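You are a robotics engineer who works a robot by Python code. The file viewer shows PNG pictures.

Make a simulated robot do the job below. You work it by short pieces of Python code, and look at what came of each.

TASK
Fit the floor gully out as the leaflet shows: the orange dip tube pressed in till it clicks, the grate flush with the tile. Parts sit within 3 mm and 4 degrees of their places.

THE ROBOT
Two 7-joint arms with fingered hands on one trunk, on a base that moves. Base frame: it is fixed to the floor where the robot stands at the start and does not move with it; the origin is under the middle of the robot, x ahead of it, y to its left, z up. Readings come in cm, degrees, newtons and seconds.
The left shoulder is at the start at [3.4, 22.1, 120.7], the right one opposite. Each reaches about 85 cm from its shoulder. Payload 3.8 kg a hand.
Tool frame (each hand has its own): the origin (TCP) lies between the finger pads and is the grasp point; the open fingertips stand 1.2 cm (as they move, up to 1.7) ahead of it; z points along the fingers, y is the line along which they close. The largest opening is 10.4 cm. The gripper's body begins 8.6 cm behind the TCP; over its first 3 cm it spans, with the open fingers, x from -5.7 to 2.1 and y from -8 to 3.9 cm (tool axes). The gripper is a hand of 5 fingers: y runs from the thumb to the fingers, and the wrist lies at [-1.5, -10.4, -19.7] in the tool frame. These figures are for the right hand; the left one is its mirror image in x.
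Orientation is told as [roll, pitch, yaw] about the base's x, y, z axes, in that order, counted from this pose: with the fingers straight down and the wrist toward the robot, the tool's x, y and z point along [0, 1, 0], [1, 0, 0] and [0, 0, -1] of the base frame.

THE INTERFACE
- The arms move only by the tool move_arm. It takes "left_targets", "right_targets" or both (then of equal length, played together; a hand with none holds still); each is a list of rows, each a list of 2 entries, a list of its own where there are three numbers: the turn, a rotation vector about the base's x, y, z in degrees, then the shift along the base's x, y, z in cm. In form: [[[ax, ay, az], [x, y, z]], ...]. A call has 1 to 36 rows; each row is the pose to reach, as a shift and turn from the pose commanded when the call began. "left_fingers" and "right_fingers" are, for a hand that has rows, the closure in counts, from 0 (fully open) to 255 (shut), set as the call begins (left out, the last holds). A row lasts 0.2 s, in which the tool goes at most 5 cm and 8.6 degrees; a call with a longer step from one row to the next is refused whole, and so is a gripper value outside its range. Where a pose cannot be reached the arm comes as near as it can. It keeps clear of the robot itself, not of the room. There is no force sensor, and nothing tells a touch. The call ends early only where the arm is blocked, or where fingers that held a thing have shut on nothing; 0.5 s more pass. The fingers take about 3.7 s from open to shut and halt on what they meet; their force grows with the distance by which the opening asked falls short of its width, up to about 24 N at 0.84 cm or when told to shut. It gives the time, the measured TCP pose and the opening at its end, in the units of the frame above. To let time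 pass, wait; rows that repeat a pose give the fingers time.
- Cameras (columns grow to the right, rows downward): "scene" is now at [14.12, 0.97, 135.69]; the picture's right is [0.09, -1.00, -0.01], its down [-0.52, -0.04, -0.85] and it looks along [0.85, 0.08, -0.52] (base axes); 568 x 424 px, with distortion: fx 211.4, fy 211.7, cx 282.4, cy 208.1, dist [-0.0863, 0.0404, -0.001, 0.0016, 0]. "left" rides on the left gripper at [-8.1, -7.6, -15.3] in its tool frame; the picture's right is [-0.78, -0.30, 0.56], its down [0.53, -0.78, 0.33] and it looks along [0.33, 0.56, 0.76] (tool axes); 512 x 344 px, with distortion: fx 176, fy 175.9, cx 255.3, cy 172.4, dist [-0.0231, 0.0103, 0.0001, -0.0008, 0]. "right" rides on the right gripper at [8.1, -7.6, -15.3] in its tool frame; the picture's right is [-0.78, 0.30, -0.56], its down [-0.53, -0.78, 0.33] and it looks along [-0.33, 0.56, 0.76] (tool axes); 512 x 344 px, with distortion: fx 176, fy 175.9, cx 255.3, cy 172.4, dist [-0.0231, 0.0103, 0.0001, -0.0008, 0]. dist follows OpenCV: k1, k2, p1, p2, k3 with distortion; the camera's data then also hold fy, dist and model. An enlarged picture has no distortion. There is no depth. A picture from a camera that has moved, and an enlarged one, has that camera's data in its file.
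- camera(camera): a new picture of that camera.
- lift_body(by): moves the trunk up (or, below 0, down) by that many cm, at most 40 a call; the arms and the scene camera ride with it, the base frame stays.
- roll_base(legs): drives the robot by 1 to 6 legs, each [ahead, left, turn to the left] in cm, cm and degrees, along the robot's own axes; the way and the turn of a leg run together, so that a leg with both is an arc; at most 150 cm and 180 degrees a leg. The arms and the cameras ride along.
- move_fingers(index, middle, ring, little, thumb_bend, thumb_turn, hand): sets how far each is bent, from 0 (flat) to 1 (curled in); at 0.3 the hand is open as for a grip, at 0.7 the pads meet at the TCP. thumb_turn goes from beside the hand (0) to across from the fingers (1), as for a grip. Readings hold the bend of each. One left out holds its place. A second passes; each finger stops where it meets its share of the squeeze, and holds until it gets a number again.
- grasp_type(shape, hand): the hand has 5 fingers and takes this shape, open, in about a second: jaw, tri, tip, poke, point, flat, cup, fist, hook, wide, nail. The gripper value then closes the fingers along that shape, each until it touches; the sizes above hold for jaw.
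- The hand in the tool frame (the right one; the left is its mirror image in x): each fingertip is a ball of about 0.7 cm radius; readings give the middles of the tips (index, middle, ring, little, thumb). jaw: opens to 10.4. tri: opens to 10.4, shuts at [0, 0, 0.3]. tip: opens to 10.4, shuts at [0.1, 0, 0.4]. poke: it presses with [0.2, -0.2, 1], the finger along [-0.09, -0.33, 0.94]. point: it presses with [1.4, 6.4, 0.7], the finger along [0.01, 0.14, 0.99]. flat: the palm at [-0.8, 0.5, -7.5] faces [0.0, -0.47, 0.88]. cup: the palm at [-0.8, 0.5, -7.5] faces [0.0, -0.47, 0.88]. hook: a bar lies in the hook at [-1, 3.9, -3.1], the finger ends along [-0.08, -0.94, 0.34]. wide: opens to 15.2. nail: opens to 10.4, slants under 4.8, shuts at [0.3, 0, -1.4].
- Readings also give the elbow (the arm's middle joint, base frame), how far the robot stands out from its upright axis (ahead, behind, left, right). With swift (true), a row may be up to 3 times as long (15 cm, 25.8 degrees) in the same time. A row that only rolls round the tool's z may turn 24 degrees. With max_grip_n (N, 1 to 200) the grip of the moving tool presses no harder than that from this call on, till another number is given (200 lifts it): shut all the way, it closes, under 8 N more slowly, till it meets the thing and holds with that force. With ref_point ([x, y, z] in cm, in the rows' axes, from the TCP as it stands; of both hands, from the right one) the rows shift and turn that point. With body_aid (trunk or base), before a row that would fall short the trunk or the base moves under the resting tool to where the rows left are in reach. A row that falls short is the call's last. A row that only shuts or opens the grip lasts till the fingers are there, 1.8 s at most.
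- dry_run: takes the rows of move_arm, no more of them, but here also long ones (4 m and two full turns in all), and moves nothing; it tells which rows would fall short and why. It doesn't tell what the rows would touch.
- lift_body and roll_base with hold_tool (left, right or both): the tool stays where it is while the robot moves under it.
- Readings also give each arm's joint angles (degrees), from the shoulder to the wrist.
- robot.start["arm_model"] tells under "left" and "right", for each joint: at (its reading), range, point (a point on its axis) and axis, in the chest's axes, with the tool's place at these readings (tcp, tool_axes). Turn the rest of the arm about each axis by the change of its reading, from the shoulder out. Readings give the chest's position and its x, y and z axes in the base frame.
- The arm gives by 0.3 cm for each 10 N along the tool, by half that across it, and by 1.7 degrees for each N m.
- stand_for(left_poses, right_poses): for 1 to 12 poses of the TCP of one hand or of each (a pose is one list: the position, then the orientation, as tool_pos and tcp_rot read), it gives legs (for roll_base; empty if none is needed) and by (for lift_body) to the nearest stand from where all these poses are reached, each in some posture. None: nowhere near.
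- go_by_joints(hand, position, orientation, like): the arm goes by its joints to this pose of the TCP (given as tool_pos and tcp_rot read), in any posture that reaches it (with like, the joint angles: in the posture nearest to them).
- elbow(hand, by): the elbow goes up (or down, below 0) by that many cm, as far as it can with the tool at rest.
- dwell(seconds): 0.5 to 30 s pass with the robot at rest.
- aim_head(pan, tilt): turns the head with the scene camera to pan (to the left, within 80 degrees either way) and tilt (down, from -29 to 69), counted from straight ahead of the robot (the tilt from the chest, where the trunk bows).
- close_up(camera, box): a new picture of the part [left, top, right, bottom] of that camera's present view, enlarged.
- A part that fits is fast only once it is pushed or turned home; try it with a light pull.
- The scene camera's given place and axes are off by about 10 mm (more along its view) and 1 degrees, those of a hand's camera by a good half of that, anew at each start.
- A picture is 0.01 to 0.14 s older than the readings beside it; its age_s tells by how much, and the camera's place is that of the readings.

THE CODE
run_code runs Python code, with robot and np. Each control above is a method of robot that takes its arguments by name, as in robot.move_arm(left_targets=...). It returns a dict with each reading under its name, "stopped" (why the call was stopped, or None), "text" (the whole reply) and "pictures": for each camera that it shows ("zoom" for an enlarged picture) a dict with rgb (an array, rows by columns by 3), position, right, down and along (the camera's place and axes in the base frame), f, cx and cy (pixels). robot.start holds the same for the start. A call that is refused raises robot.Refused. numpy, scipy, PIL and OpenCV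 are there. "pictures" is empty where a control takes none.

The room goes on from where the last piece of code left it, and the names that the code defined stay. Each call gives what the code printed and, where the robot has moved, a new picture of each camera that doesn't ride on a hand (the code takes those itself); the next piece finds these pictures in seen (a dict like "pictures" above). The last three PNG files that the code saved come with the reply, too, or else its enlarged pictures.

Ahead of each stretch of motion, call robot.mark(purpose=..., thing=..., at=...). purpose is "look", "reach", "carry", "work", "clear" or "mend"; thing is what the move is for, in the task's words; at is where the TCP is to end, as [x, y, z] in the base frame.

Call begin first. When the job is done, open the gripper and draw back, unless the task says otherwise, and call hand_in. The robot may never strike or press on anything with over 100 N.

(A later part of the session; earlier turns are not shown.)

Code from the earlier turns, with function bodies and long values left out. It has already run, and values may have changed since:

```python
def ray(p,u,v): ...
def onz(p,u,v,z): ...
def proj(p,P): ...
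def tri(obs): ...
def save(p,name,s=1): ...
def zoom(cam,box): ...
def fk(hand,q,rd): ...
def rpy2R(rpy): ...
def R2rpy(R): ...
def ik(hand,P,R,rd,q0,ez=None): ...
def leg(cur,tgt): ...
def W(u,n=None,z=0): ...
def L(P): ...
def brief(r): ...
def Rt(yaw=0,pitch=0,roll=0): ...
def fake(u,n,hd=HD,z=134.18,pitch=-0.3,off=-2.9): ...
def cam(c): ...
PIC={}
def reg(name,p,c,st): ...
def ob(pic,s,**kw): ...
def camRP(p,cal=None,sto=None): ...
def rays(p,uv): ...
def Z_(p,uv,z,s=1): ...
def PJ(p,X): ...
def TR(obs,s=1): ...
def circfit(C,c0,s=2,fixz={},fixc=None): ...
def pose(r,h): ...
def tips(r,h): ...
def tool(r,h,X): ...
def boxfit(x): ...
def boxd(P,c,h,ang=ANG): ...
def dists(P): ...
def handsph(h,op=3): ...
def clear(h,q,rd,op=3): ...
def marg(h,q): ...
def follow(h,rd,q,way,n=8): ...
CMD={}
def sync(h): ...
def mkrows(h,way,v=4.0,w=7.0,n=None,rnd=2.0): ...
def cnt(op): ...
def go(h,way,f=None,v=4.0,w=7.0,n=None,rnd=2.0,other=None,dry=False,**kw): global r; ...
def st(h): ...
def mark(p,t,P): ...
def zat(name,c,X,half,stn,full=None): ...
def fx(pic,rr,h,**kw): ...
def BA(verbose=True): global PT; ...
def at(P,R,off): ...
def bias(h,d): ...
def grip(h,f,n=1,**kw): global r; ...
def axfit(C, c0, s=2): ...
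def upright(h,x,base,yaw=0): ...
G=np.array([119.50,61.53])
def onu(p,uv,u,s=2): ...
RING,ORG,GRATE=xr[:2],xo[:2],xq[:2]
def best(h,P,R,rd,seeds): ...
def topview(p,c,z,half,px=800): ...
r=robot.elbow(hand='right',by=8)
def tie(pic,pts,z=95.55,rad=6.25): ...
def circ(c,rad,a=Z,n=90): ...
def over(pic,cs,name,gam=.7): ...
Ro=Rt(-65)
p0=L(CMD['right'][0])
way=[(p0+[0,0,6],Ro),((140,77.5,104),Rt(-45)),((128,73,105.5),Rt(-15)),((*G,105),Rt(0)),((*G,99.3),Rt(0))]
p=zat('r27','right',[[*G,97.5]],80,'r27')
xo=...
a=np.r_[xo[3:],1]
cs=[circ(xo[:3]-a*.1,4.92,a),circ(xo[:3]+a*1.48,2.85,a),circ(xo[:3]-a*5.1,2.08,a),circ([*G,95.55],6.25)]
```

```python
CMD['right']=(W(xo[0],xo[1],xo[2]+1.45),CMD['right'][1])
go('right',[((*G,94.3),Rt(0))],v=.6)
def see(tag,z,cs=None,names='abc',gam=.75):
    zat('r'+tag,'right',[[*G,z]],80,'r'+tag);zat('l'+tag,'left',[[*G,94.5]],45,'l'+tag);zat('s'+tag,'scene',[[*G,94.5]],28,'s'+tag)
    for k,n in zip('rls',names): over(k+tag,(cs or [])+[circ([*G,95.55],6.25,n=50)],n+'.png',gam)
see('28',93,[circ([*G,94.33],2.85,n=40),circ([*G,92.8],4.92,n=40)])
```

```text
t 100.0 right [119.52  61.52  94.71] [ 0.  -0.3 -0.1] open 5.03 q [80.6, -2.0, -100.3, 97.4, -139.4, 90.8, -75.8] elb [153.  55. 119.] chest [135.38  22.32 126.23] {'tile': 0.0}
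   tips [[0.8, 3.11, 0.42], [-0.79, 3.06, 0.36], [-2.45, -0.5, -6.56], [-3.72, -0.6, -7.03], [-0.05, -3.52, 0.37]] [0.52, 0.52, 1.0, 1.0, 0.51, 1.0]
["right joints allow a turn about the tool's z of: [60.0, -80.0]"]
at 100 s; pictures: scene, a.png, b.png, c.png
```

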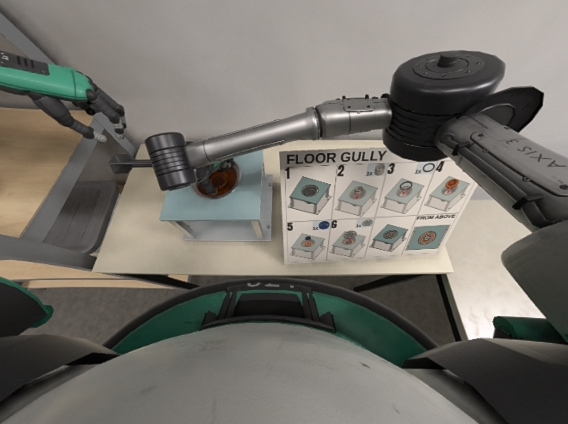

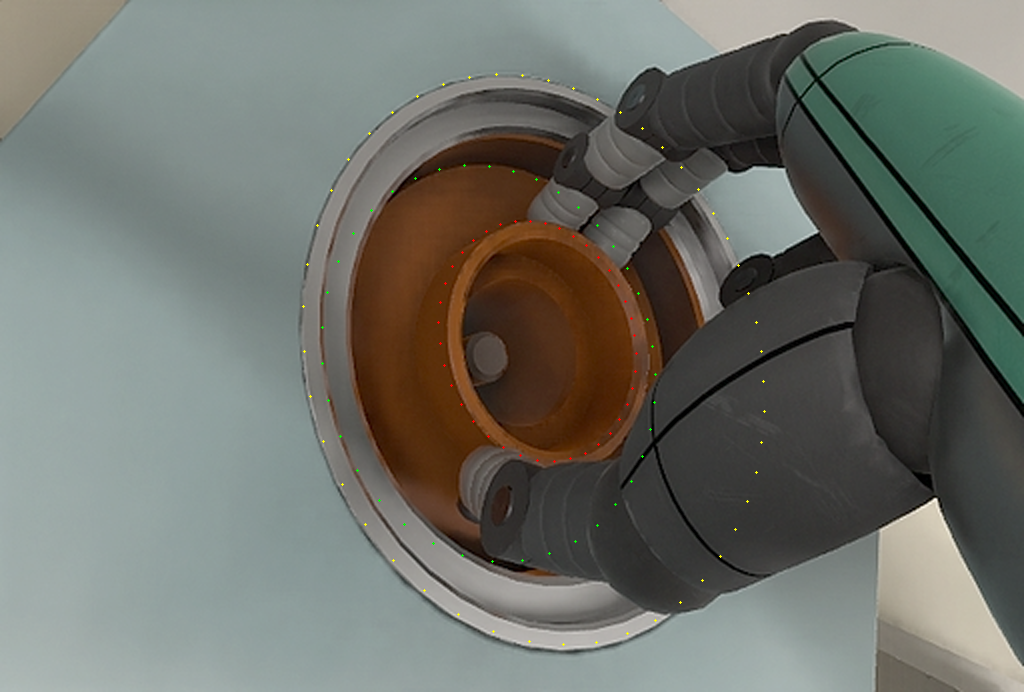

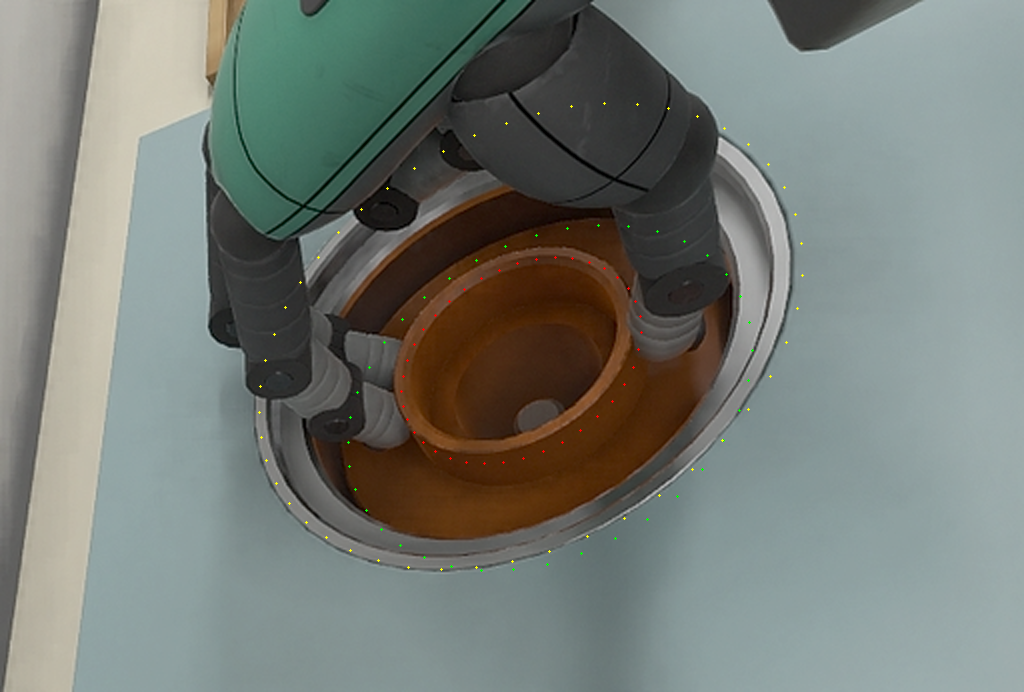

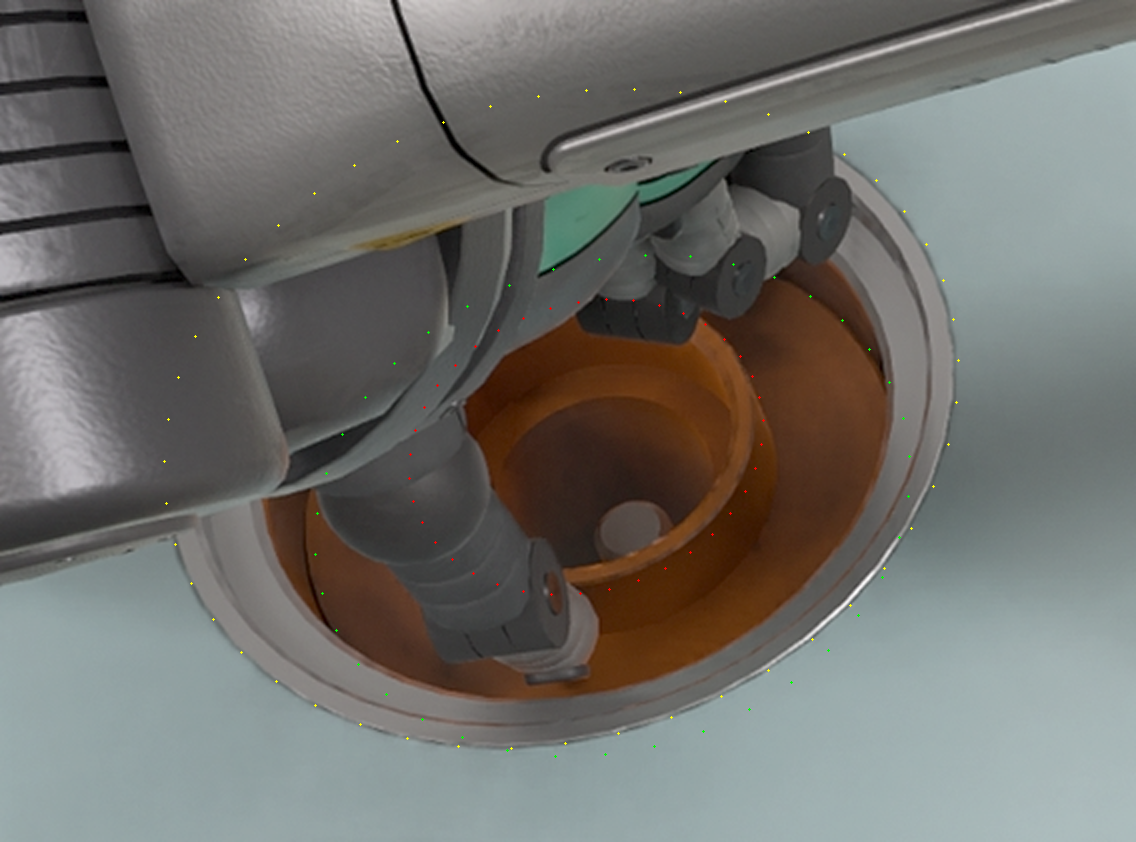

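```python
mark('work','orange dip tube',[*G,93.5])
go('right',[((*G,93.2),Rt(0))],v=.3)
see('29',93,[circ([*G,93.75],2.85,n=40),circ([*G,92.2],4.92,n=40)])
```

```text
t 101.3 right [119.52  61.38  94.39] [ 0.1 -2.   0.2] open 5.0 q [77.9, -2.0, -99.4, 97.4, -143.6, 92.1, -76.8] elb [153.  55. 118.] chest [135.26  22.07 126.1 ] {'leaf': 5.4, 'tile': -0.4}
   tips [[0.8, 3.11, 0.42], [-0.85, 3.04, 0.31], [-2.45, -0.5, -6.56], [-3.72, -0.6, -7.03], [-0.05, -3.52, 0.37]] [0.52, 0.52, 1.0, 1.0, 0.51, 1.0]
["right joints allow a turn about the tool's z of: [60.0, -80.0]"]
at 101 s; pictures: scene, a.png, b.png, c.png
```

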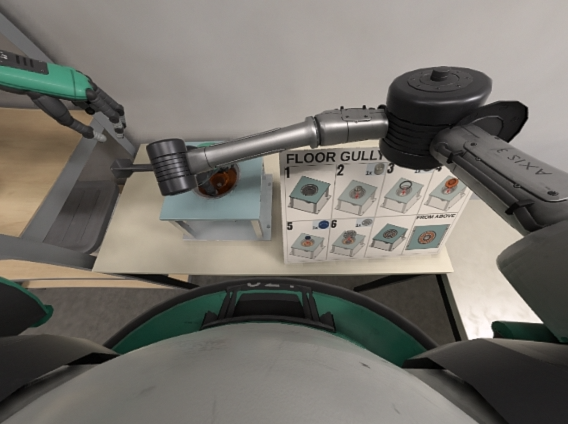

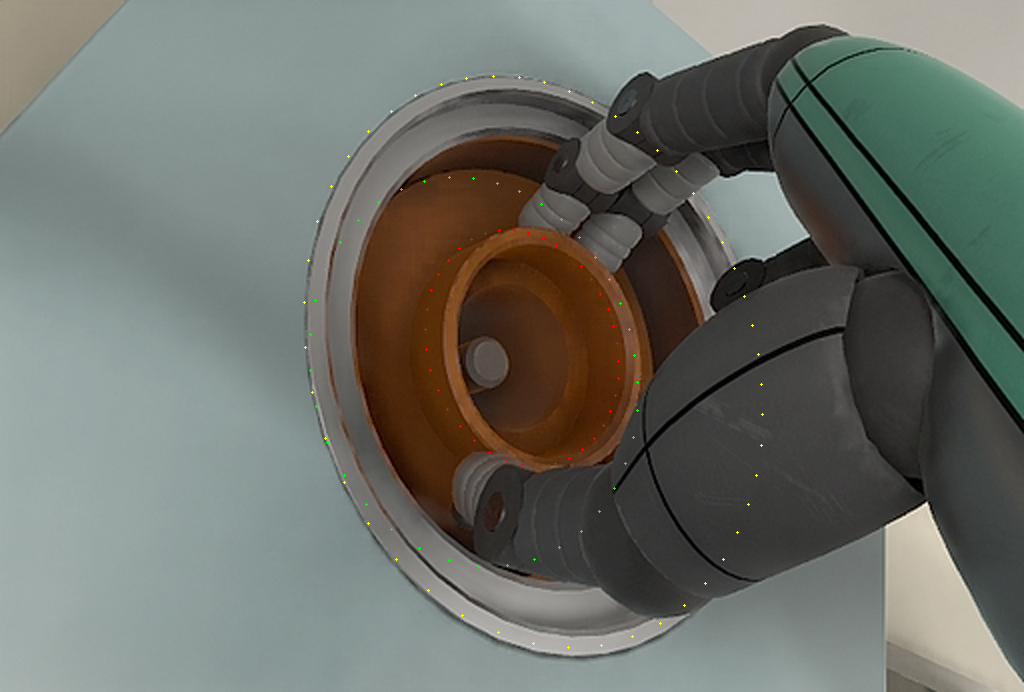

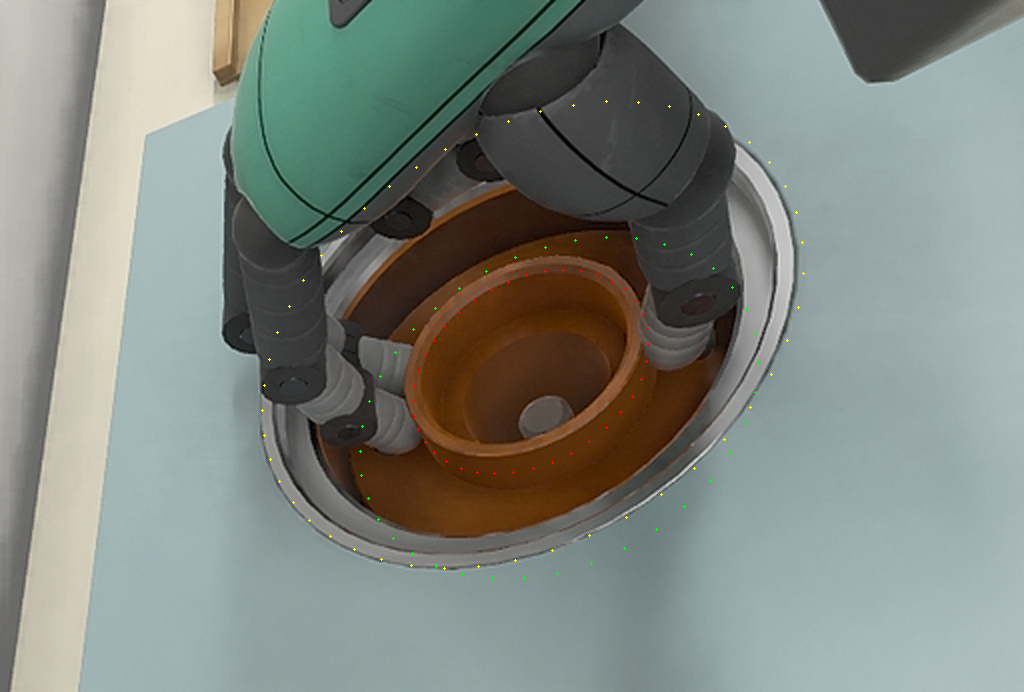

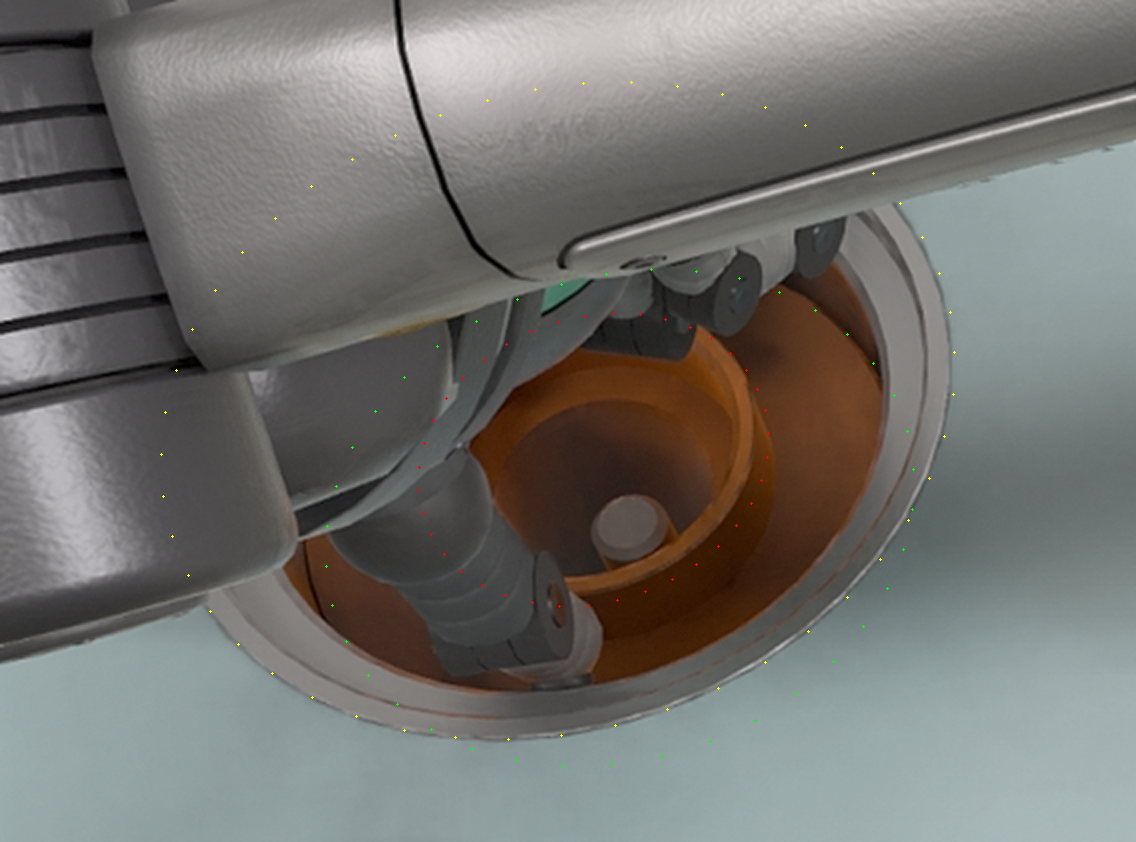

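```python
r29=r
tie('r29',[(490,74),(304,335),(578,659)]);tie('l29',[(800,255),(450,570),(259,425)]);tie('s29',[(951,370),(500,741),(210,615)])
p_,R_=pose(r,'right')
for nm,a,b in (('DIP',(347,432),(562,163)),('PIP',(292,385),(629,100)),('IP',(699,301),(494,513))):
    X,e=TR([(PIC['l29'],*a),(PIC['r29'],*b)],2);Xc=X-R_[:,0]*.8;print(nm,X,e,'tool',tool(r,'right',Xc),'radial',np.linalg.norm(Xc[:2]-G),Xc[2])
xo=axfit([(-.08,4.92,[('r29',[(472,168),(652,365)]),('l29',[(600,229),(351,465)]),('s29',[(305,545),(830,315)])]),
 (1.48,2.85,[('r29',[(523,227)]),('l29',[(555,254),(404,385)])]),
 (1.48,2.45,[('r29',[(457,330),(550,455)]),('l29',[(626,325),(482,444)]),('s29',[(570,576),(734,430)])])],[*G,93])
print(tool(r,'right',xo[:3]))
circfit(dict(lip=(95,[('r22',[(520,141),(712,340),(355,345)]),('l22',[(600,158),(312,385),(738,265)]),('s22',[(870,370),(245,470)]),('s13',[(597,120),(228,415),(862,330)])]),
 ringo=(91.8,[('r22',[(470,184),(639,385)]),('l22',[(600,237),(362,440)]),('s22',[(655,283)])]),
 ringb=(91.3,[('r22',[(470,220),(604,375)]),('l22',[(592,280),(401,450)]),('s22',[(658,343)])])),G)
save(zat('l29b','left',[[G[0],G[1]+4.6,95.3]],20,'l29'),'a.png',2)
```

```text
r29 shift [0.   0.09 0.  ] [ 0.11 -0.04  0.11]
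l29 shift [ 0.05 -0.08  0.  ] [ 0.02 -0.    0.02]
s29 shift [0.04 0.02 0.  ] [-0.01  0.01 -0.01]
DIP [117.82  65.32  95.46] [0.08, 0.08] tool [ 0.89  3.98 -0.93] radial 3.8960394573821153 95.4571304951757
PIP [117.48  65.5   98.23] [0.07, 0.07] tool [ 1.23  4.25 -3.69] radial 4.156019482903145 98.22927198620943
IP [118.87  57.17  95.61] [0.03, 0.03] tool [-0.14 -4.16 -1.36] radial 4.35684592447689 95.60432353298592
base [119.5   61.45  92.96] tilt deg [ 1.52 -2.73] rms 0.044 sd [0.01 0.01 0.02] [0.24 0.34]
[0.01 0.02 1.43]
centre [119.56  61.48] rms 0.053 {'lip': 'z 94.90 d 9.95', 'ringo': 'z 91.74 d 9.80', 'ringb': 'z 91.22 d 7.95'}
at 101 s; pictures: a.png
```

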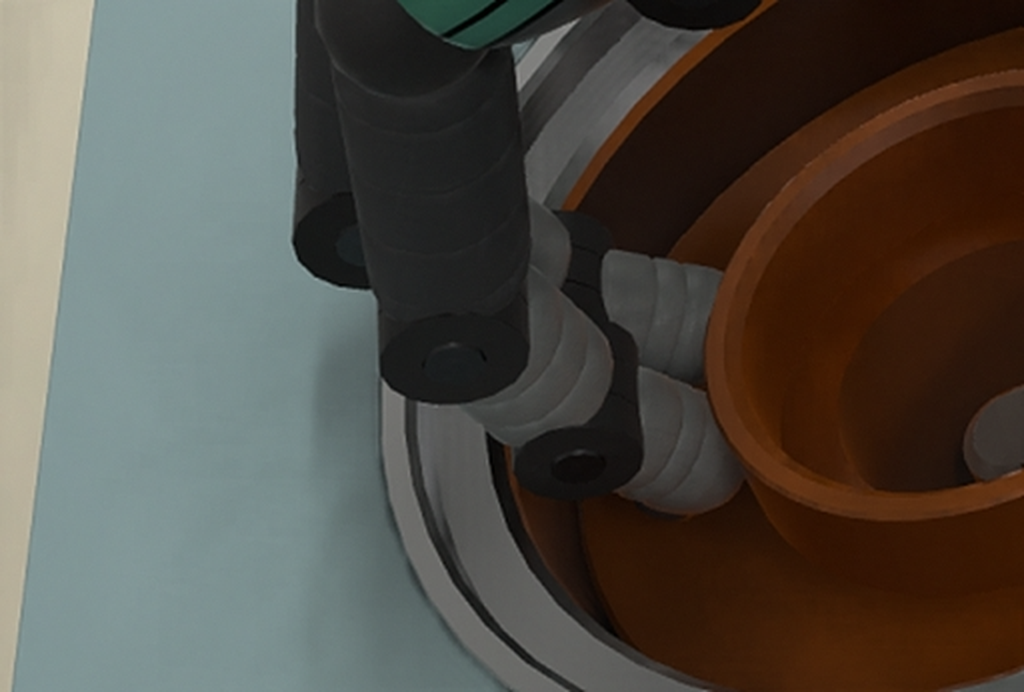

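```python
go('right',[((G[0],G[1]+.1,93.2),Rt(0,3,-.6)),((G[0],G[1]+.1,92.8),Rt(0,3.6,-.6))],v=.25,w=1.2,rnd=0)
see('30',93,[circ([*G,93.7],2.85,n=40),circ([*G,92.15],4.92,n=40)])
```

```text
t 102.8 right [119.34  61.4   94.34] [-0.6  0.1 -0.1] open 4.97 q [77.9, -2.5, -98.4, 95.6, -141.3, 91.8, -78.5] elb [153.  54. 118.] chest [135.31  21.9  126.12] {'leaf': 5.6, 'tile': -0.2}
   tips [[0.8, 3.11, 0.42], [-0.92, 3.01, 0.35], [-2.45, -0.5, -6.56], [-3.72, -0.6, -7.03], [-0.05, -3.52, 0.37]] [0.52, 0.52, 1.0, 1.0, 0.52, 1.0]
["right joints allow a turn about the tool's z of: [60.0, -70.0]"]
at 103 s; pictures: scene, a.png, b.png, c.png
```

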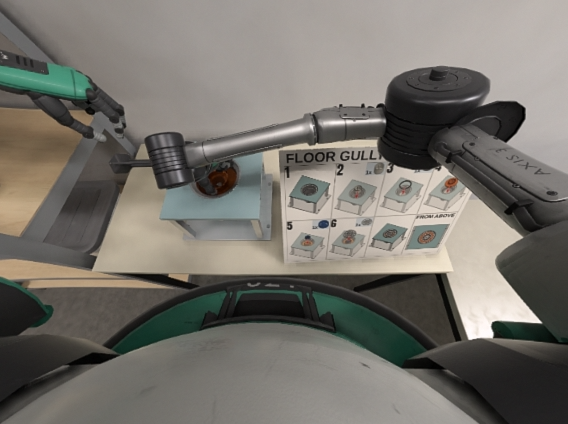

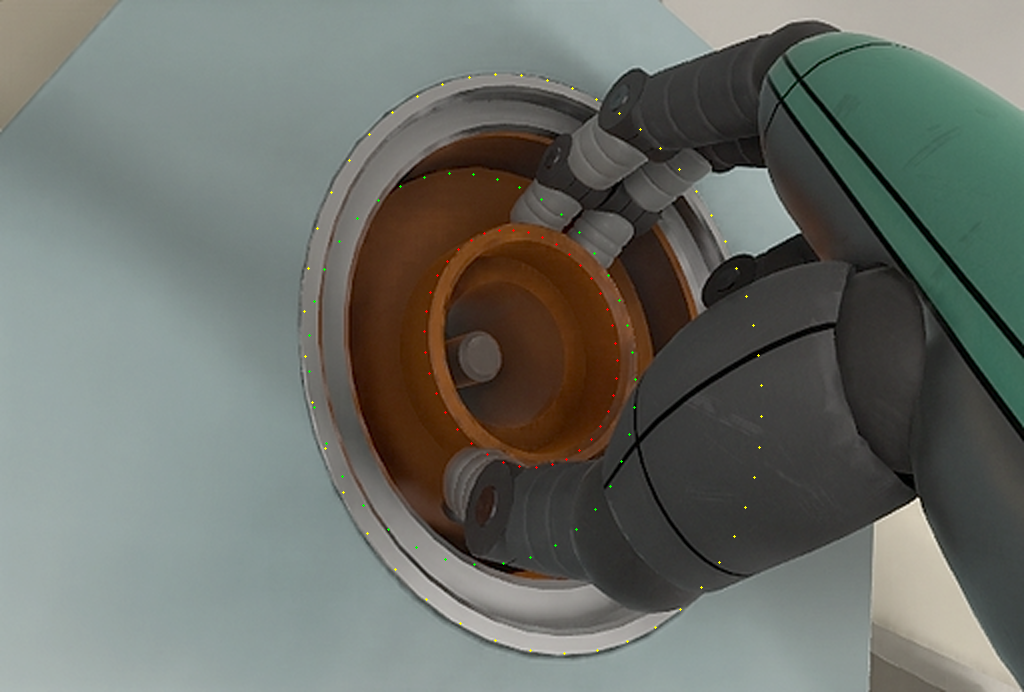

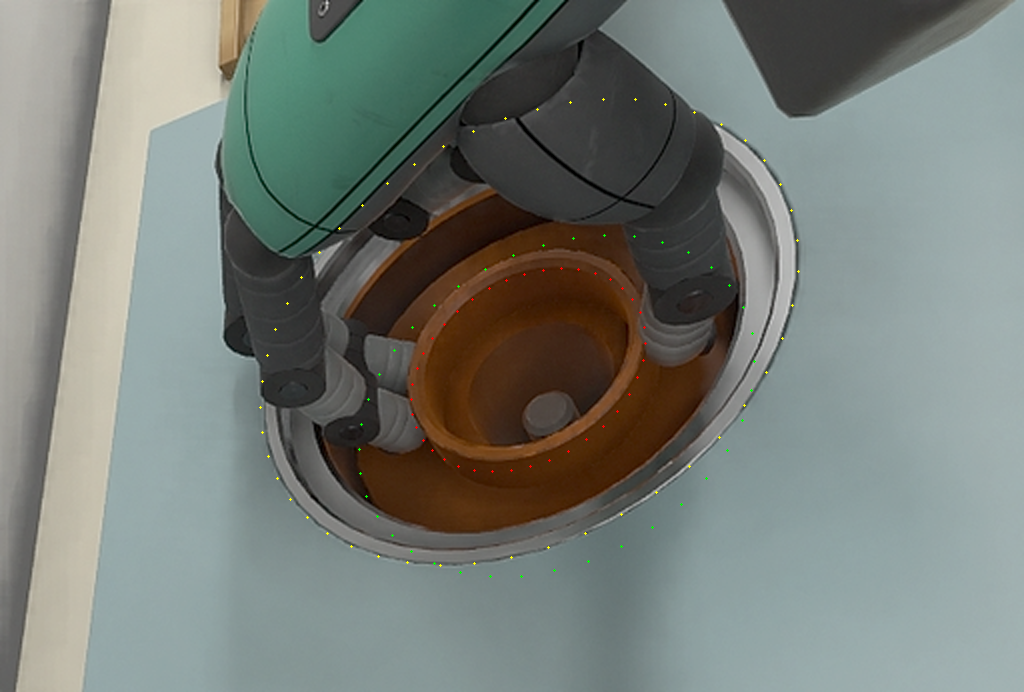

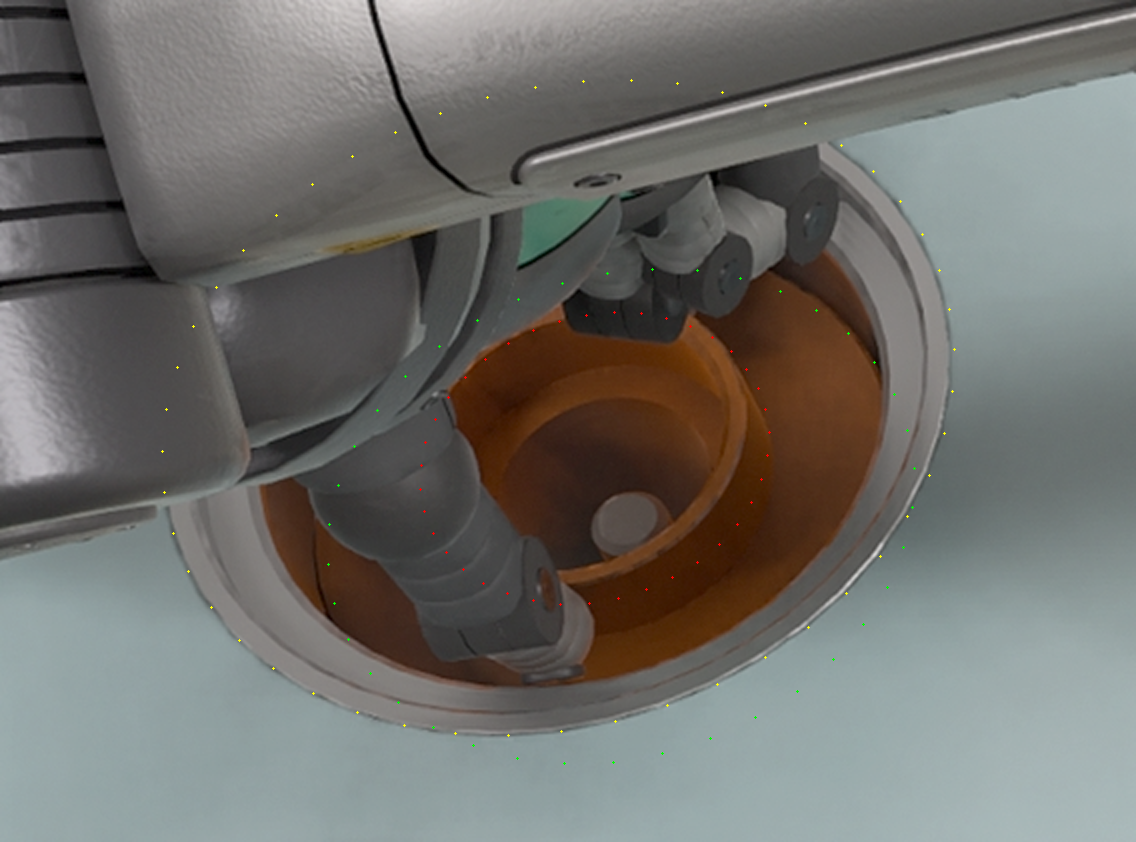

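```python
mark('clear','orange dip tube',[*G,96.2])
go('right',[((*G,94.95),Rt(0))],v=.7,w=1.5)
grip('right',cnt(5.55))
go('right',[((*G,96.4),Rt(0))],v=.7)
r31=r
see('31',93,[circ([*G,93.7],2.85,n=40),circ([*G,92.15],4.92,n=40)])
```

```text
t 104.1 right [119.48  61.65  95.17] [ 0.  -0.2 -0.1] open 4.96 q [78.0, -1.4, -97.3, 97.7, -141.8, 92.9, -78.3] elb [154.  55. 118.] chest [135.27  22.35 126.1 ] {'leaf': 5.3, 'tile': 0.5}
   tips [[0.83, 2.96, 0.47], [-0.77, 3.11, 0.38], [-2.45, -0.5, -6.56], [-3.72, -0.6, -7.03], [-0.05, -3.52, 0.37]] [0.52, 0.51, 1.0, 1.0, 0.52, 1.0]
["right joints allow a turn about the tool's z of: [60.0, -80.0]"]
t 105.3 right [119.47  61.64  95.18] [ 0.  -0.1 -0.1] open 5.55 q [78.0, -1.4, -97.3, 97.7, -141.8, 92.9, -78.3] elb [154.  55. 118.] chest [135.27  22.33 126.11] {'leaf': 5.3, 'tile': 0.5}
   tips [[0.82, 3.46, 0.38], [-0.81, 3.44, 0.35], [-2.52, -0.62, -6.07], [-3.72, -0.76, -6.65], [0.03, -3.7, 0.3]] [0.49, 0.49, 0.99, 1.0, 0.48, 1.0]
["right joints allow a turn about the tool's z of: [60.0, -80.0]"]
t 106.4 right [119.44  61.67  96.61] [ 0.  -0.2 -0.1] open 5.57 q [79.2, -1.4, -95.9, 98.5, -140.5, 94.1, -78.8] elb [153.  55. 119.] chest [135.27  22.33 126.11] {'leaf': 5.8, 'tile': 2.0}
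   tips [[0.82, 3.46, 0.38], [-0.93, 3.48, 0.35], [-2.52, -0.64, -5.56], [-3.64, -0.84, -6.18], [0.0, -3.61, 0.26]] [0.49, 0.49, 0.95, 0.96, 0.48, 1.0]
["right joints allow a turn about the tool's z of: [60.0, -80.0]"]
at 106 s; pictures: scene, a.png, b.png, c.png
```

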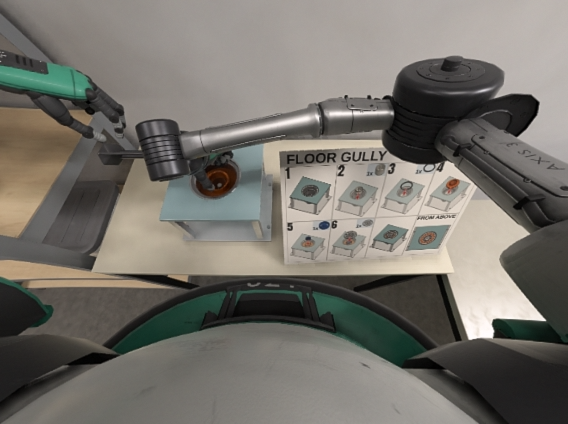

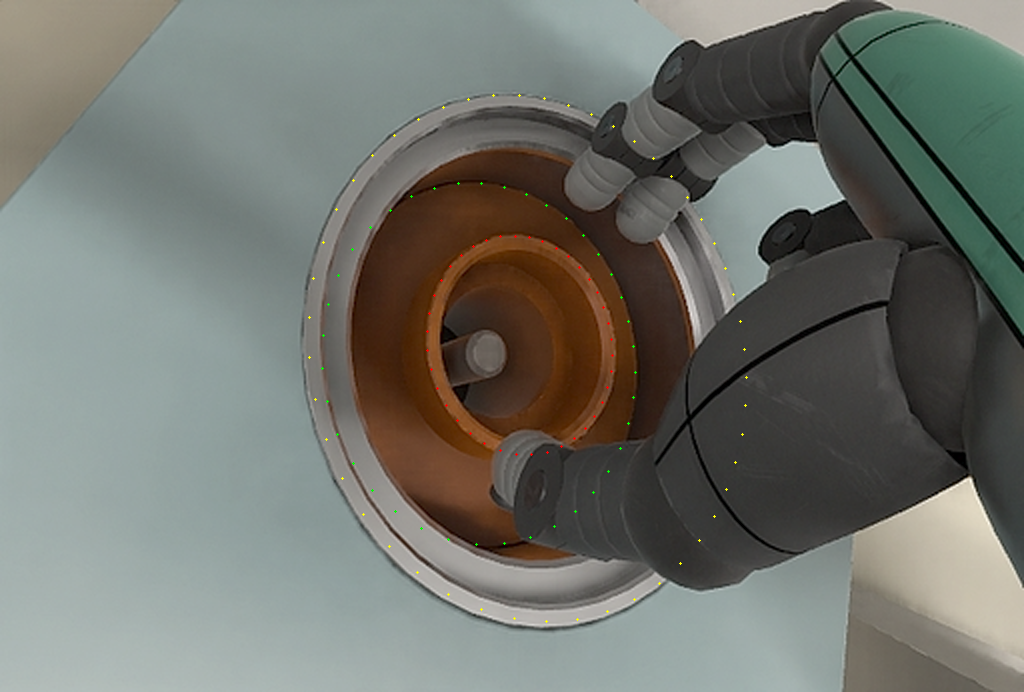

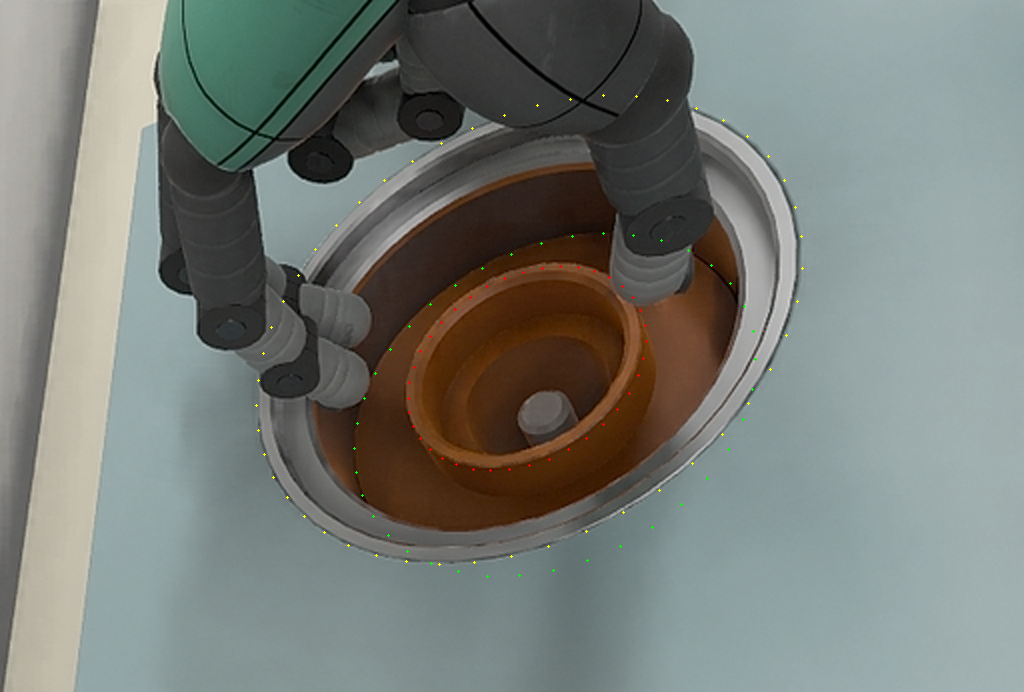

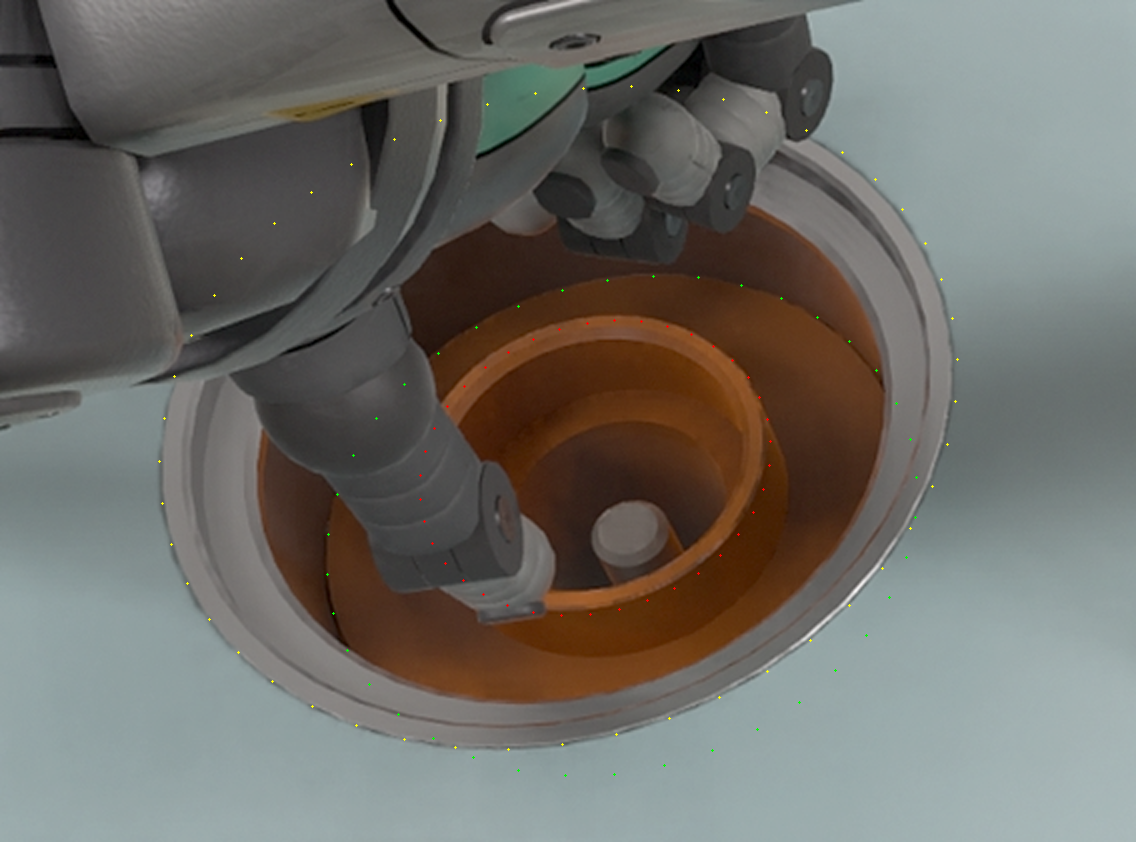

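```python
bias('right',[-.04,.1,.15])
mark('work','orange dip tube',[*G,94.7])
go('right',[((*G,95.6),Rt(0))],f=cnt(3.55),n=4)
go('right',[((*G,94.8),Rt(0))],v=.3)
see('32',93,[circ([*G,93.7],2.85,n=40),circ([*G,92.15],4.92,n=40)])
```

```text
t 107.7 right [119.63  61.59  95.53] [ 0.  -0.1 -0.1] open 3.61 q [78.5, -1.2, -97.1, 98.4, -141.2, 93.3, -78.2] elb [154.  55. 119.] chest [135.27  22.33 126.11] {'leaf': 5.5, 'tile': 0.9}
   tips [[0.94, 2.38, 0.39], [-0.9, 2.37, 0.19], [-2.52, -0.64, -5.56], [-3.57, -0.87, -6.21], [0.02, -2.5, 0.37]] [0.57, 0.58, 0.95, 0.96, 0.56, 1.0]
["right joints allow a turn about the tool's z of: [60.0, -80.0]"]
t 109.0 right [119.5   61.43  94.95] [ 0.  -0.4 -0.1] open 3.76 q [78.1, -1.4, -97.7, 97.9, -141.8, 92.8, -77.8] elb [154.  54. 118.] chest [135.28  22.3  126.11] {'leaf': 5.4, 'tile': 0.4}
   tips [[0.94, 2.38, 0.39], [-0.9, 2.37, 0.19], [-2.5, -0.65, -5.6], [-3.57, -0.87, -6.21], [0.02, -2.6, 0.31]] [0.57, 0.57, 0.95, 0.96, 0.55, 1.0]
["right joints allow a turn about the tool's z of: [60.0, -80.0]"]
at 109 s; pictures: scene, a.png, b.png, c.png
```

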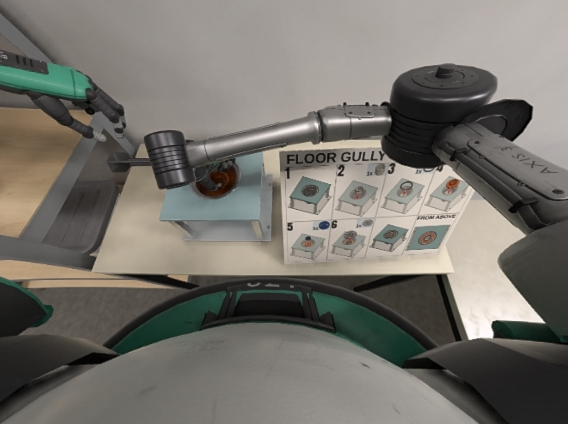

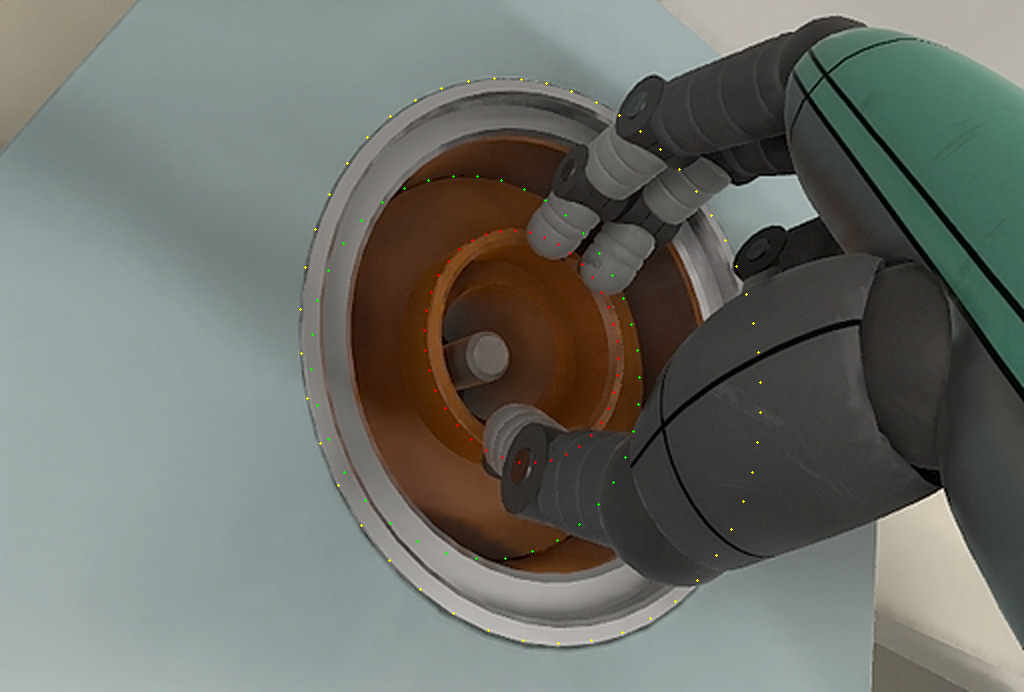

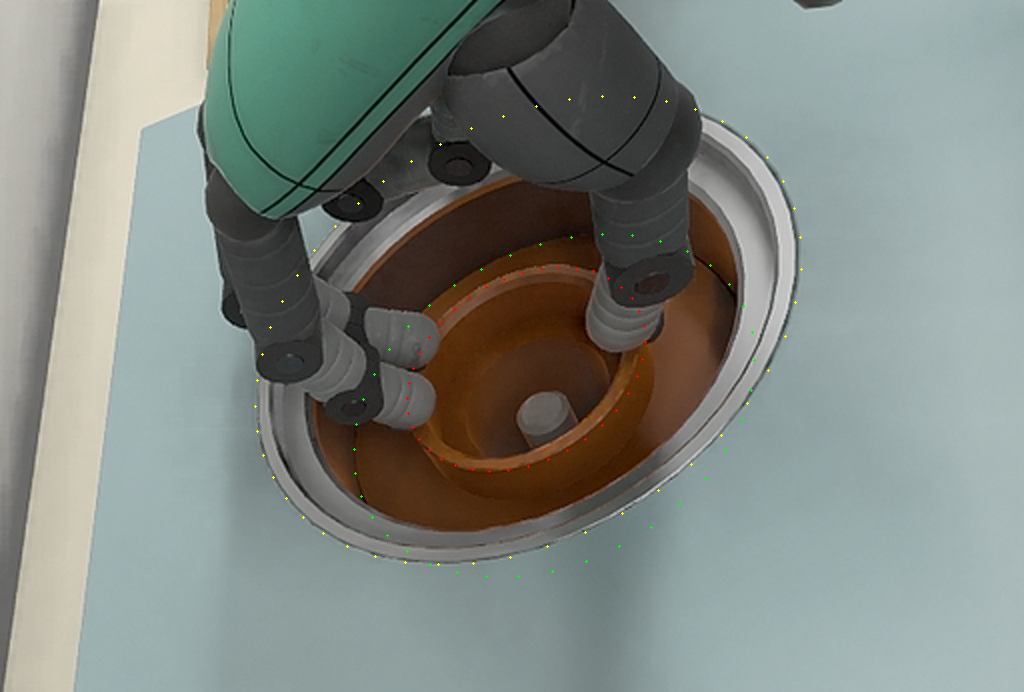

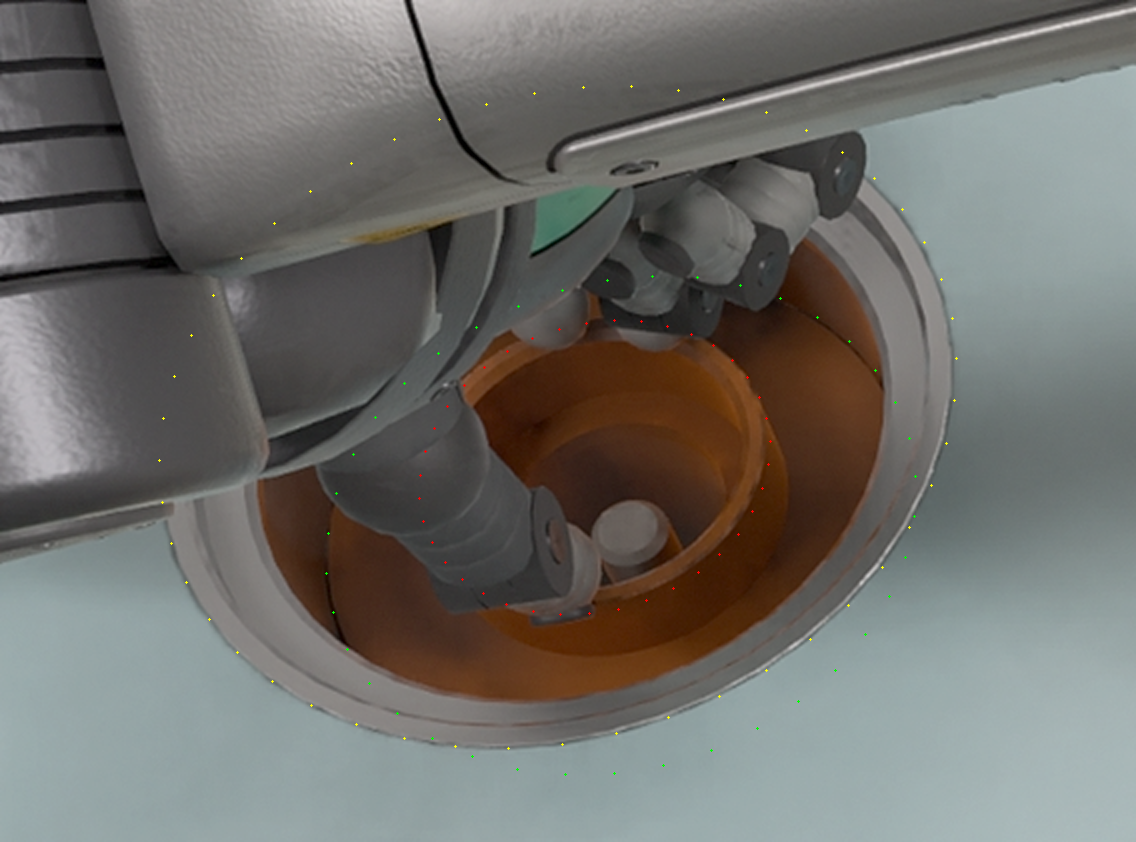

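```python
go('right',[((G[0],G[1]+.08,93.85),Rt(0,2.3))],v=.25,w=1)
see('33',93,[circ([*G,93.7],2.85,n=40),circ([*G,92.15],4.92,n=40)])
```

```text
t 110.8 right [119.46  61.69  94.91] [ 0.5  0.9 -0.2] open 3.41 q [78.0, -1.2, -97.1, 97.0, -140.8, 91.7, -78.7] elb [153.  55. 118.] chest [135.38  22.13 126.04] {'leaf': 5.4, 'tile': 0.4}
   tips [[0.8, 2.25, 0.45], [-0.87, 2.4, 0.38], [-2.5, -0.65, -5.6], [-3.57, -0.87, -6.21], [0.04, -2.5, 0.25]] [0.58, 0.58, 0.95, 0.96, 0.56, 1.0]
["right joints allow a turn about the tool's z of: [60.0, -70.0]"]
at 111 s; pictures: scene, a.png, b.png, c.png
```

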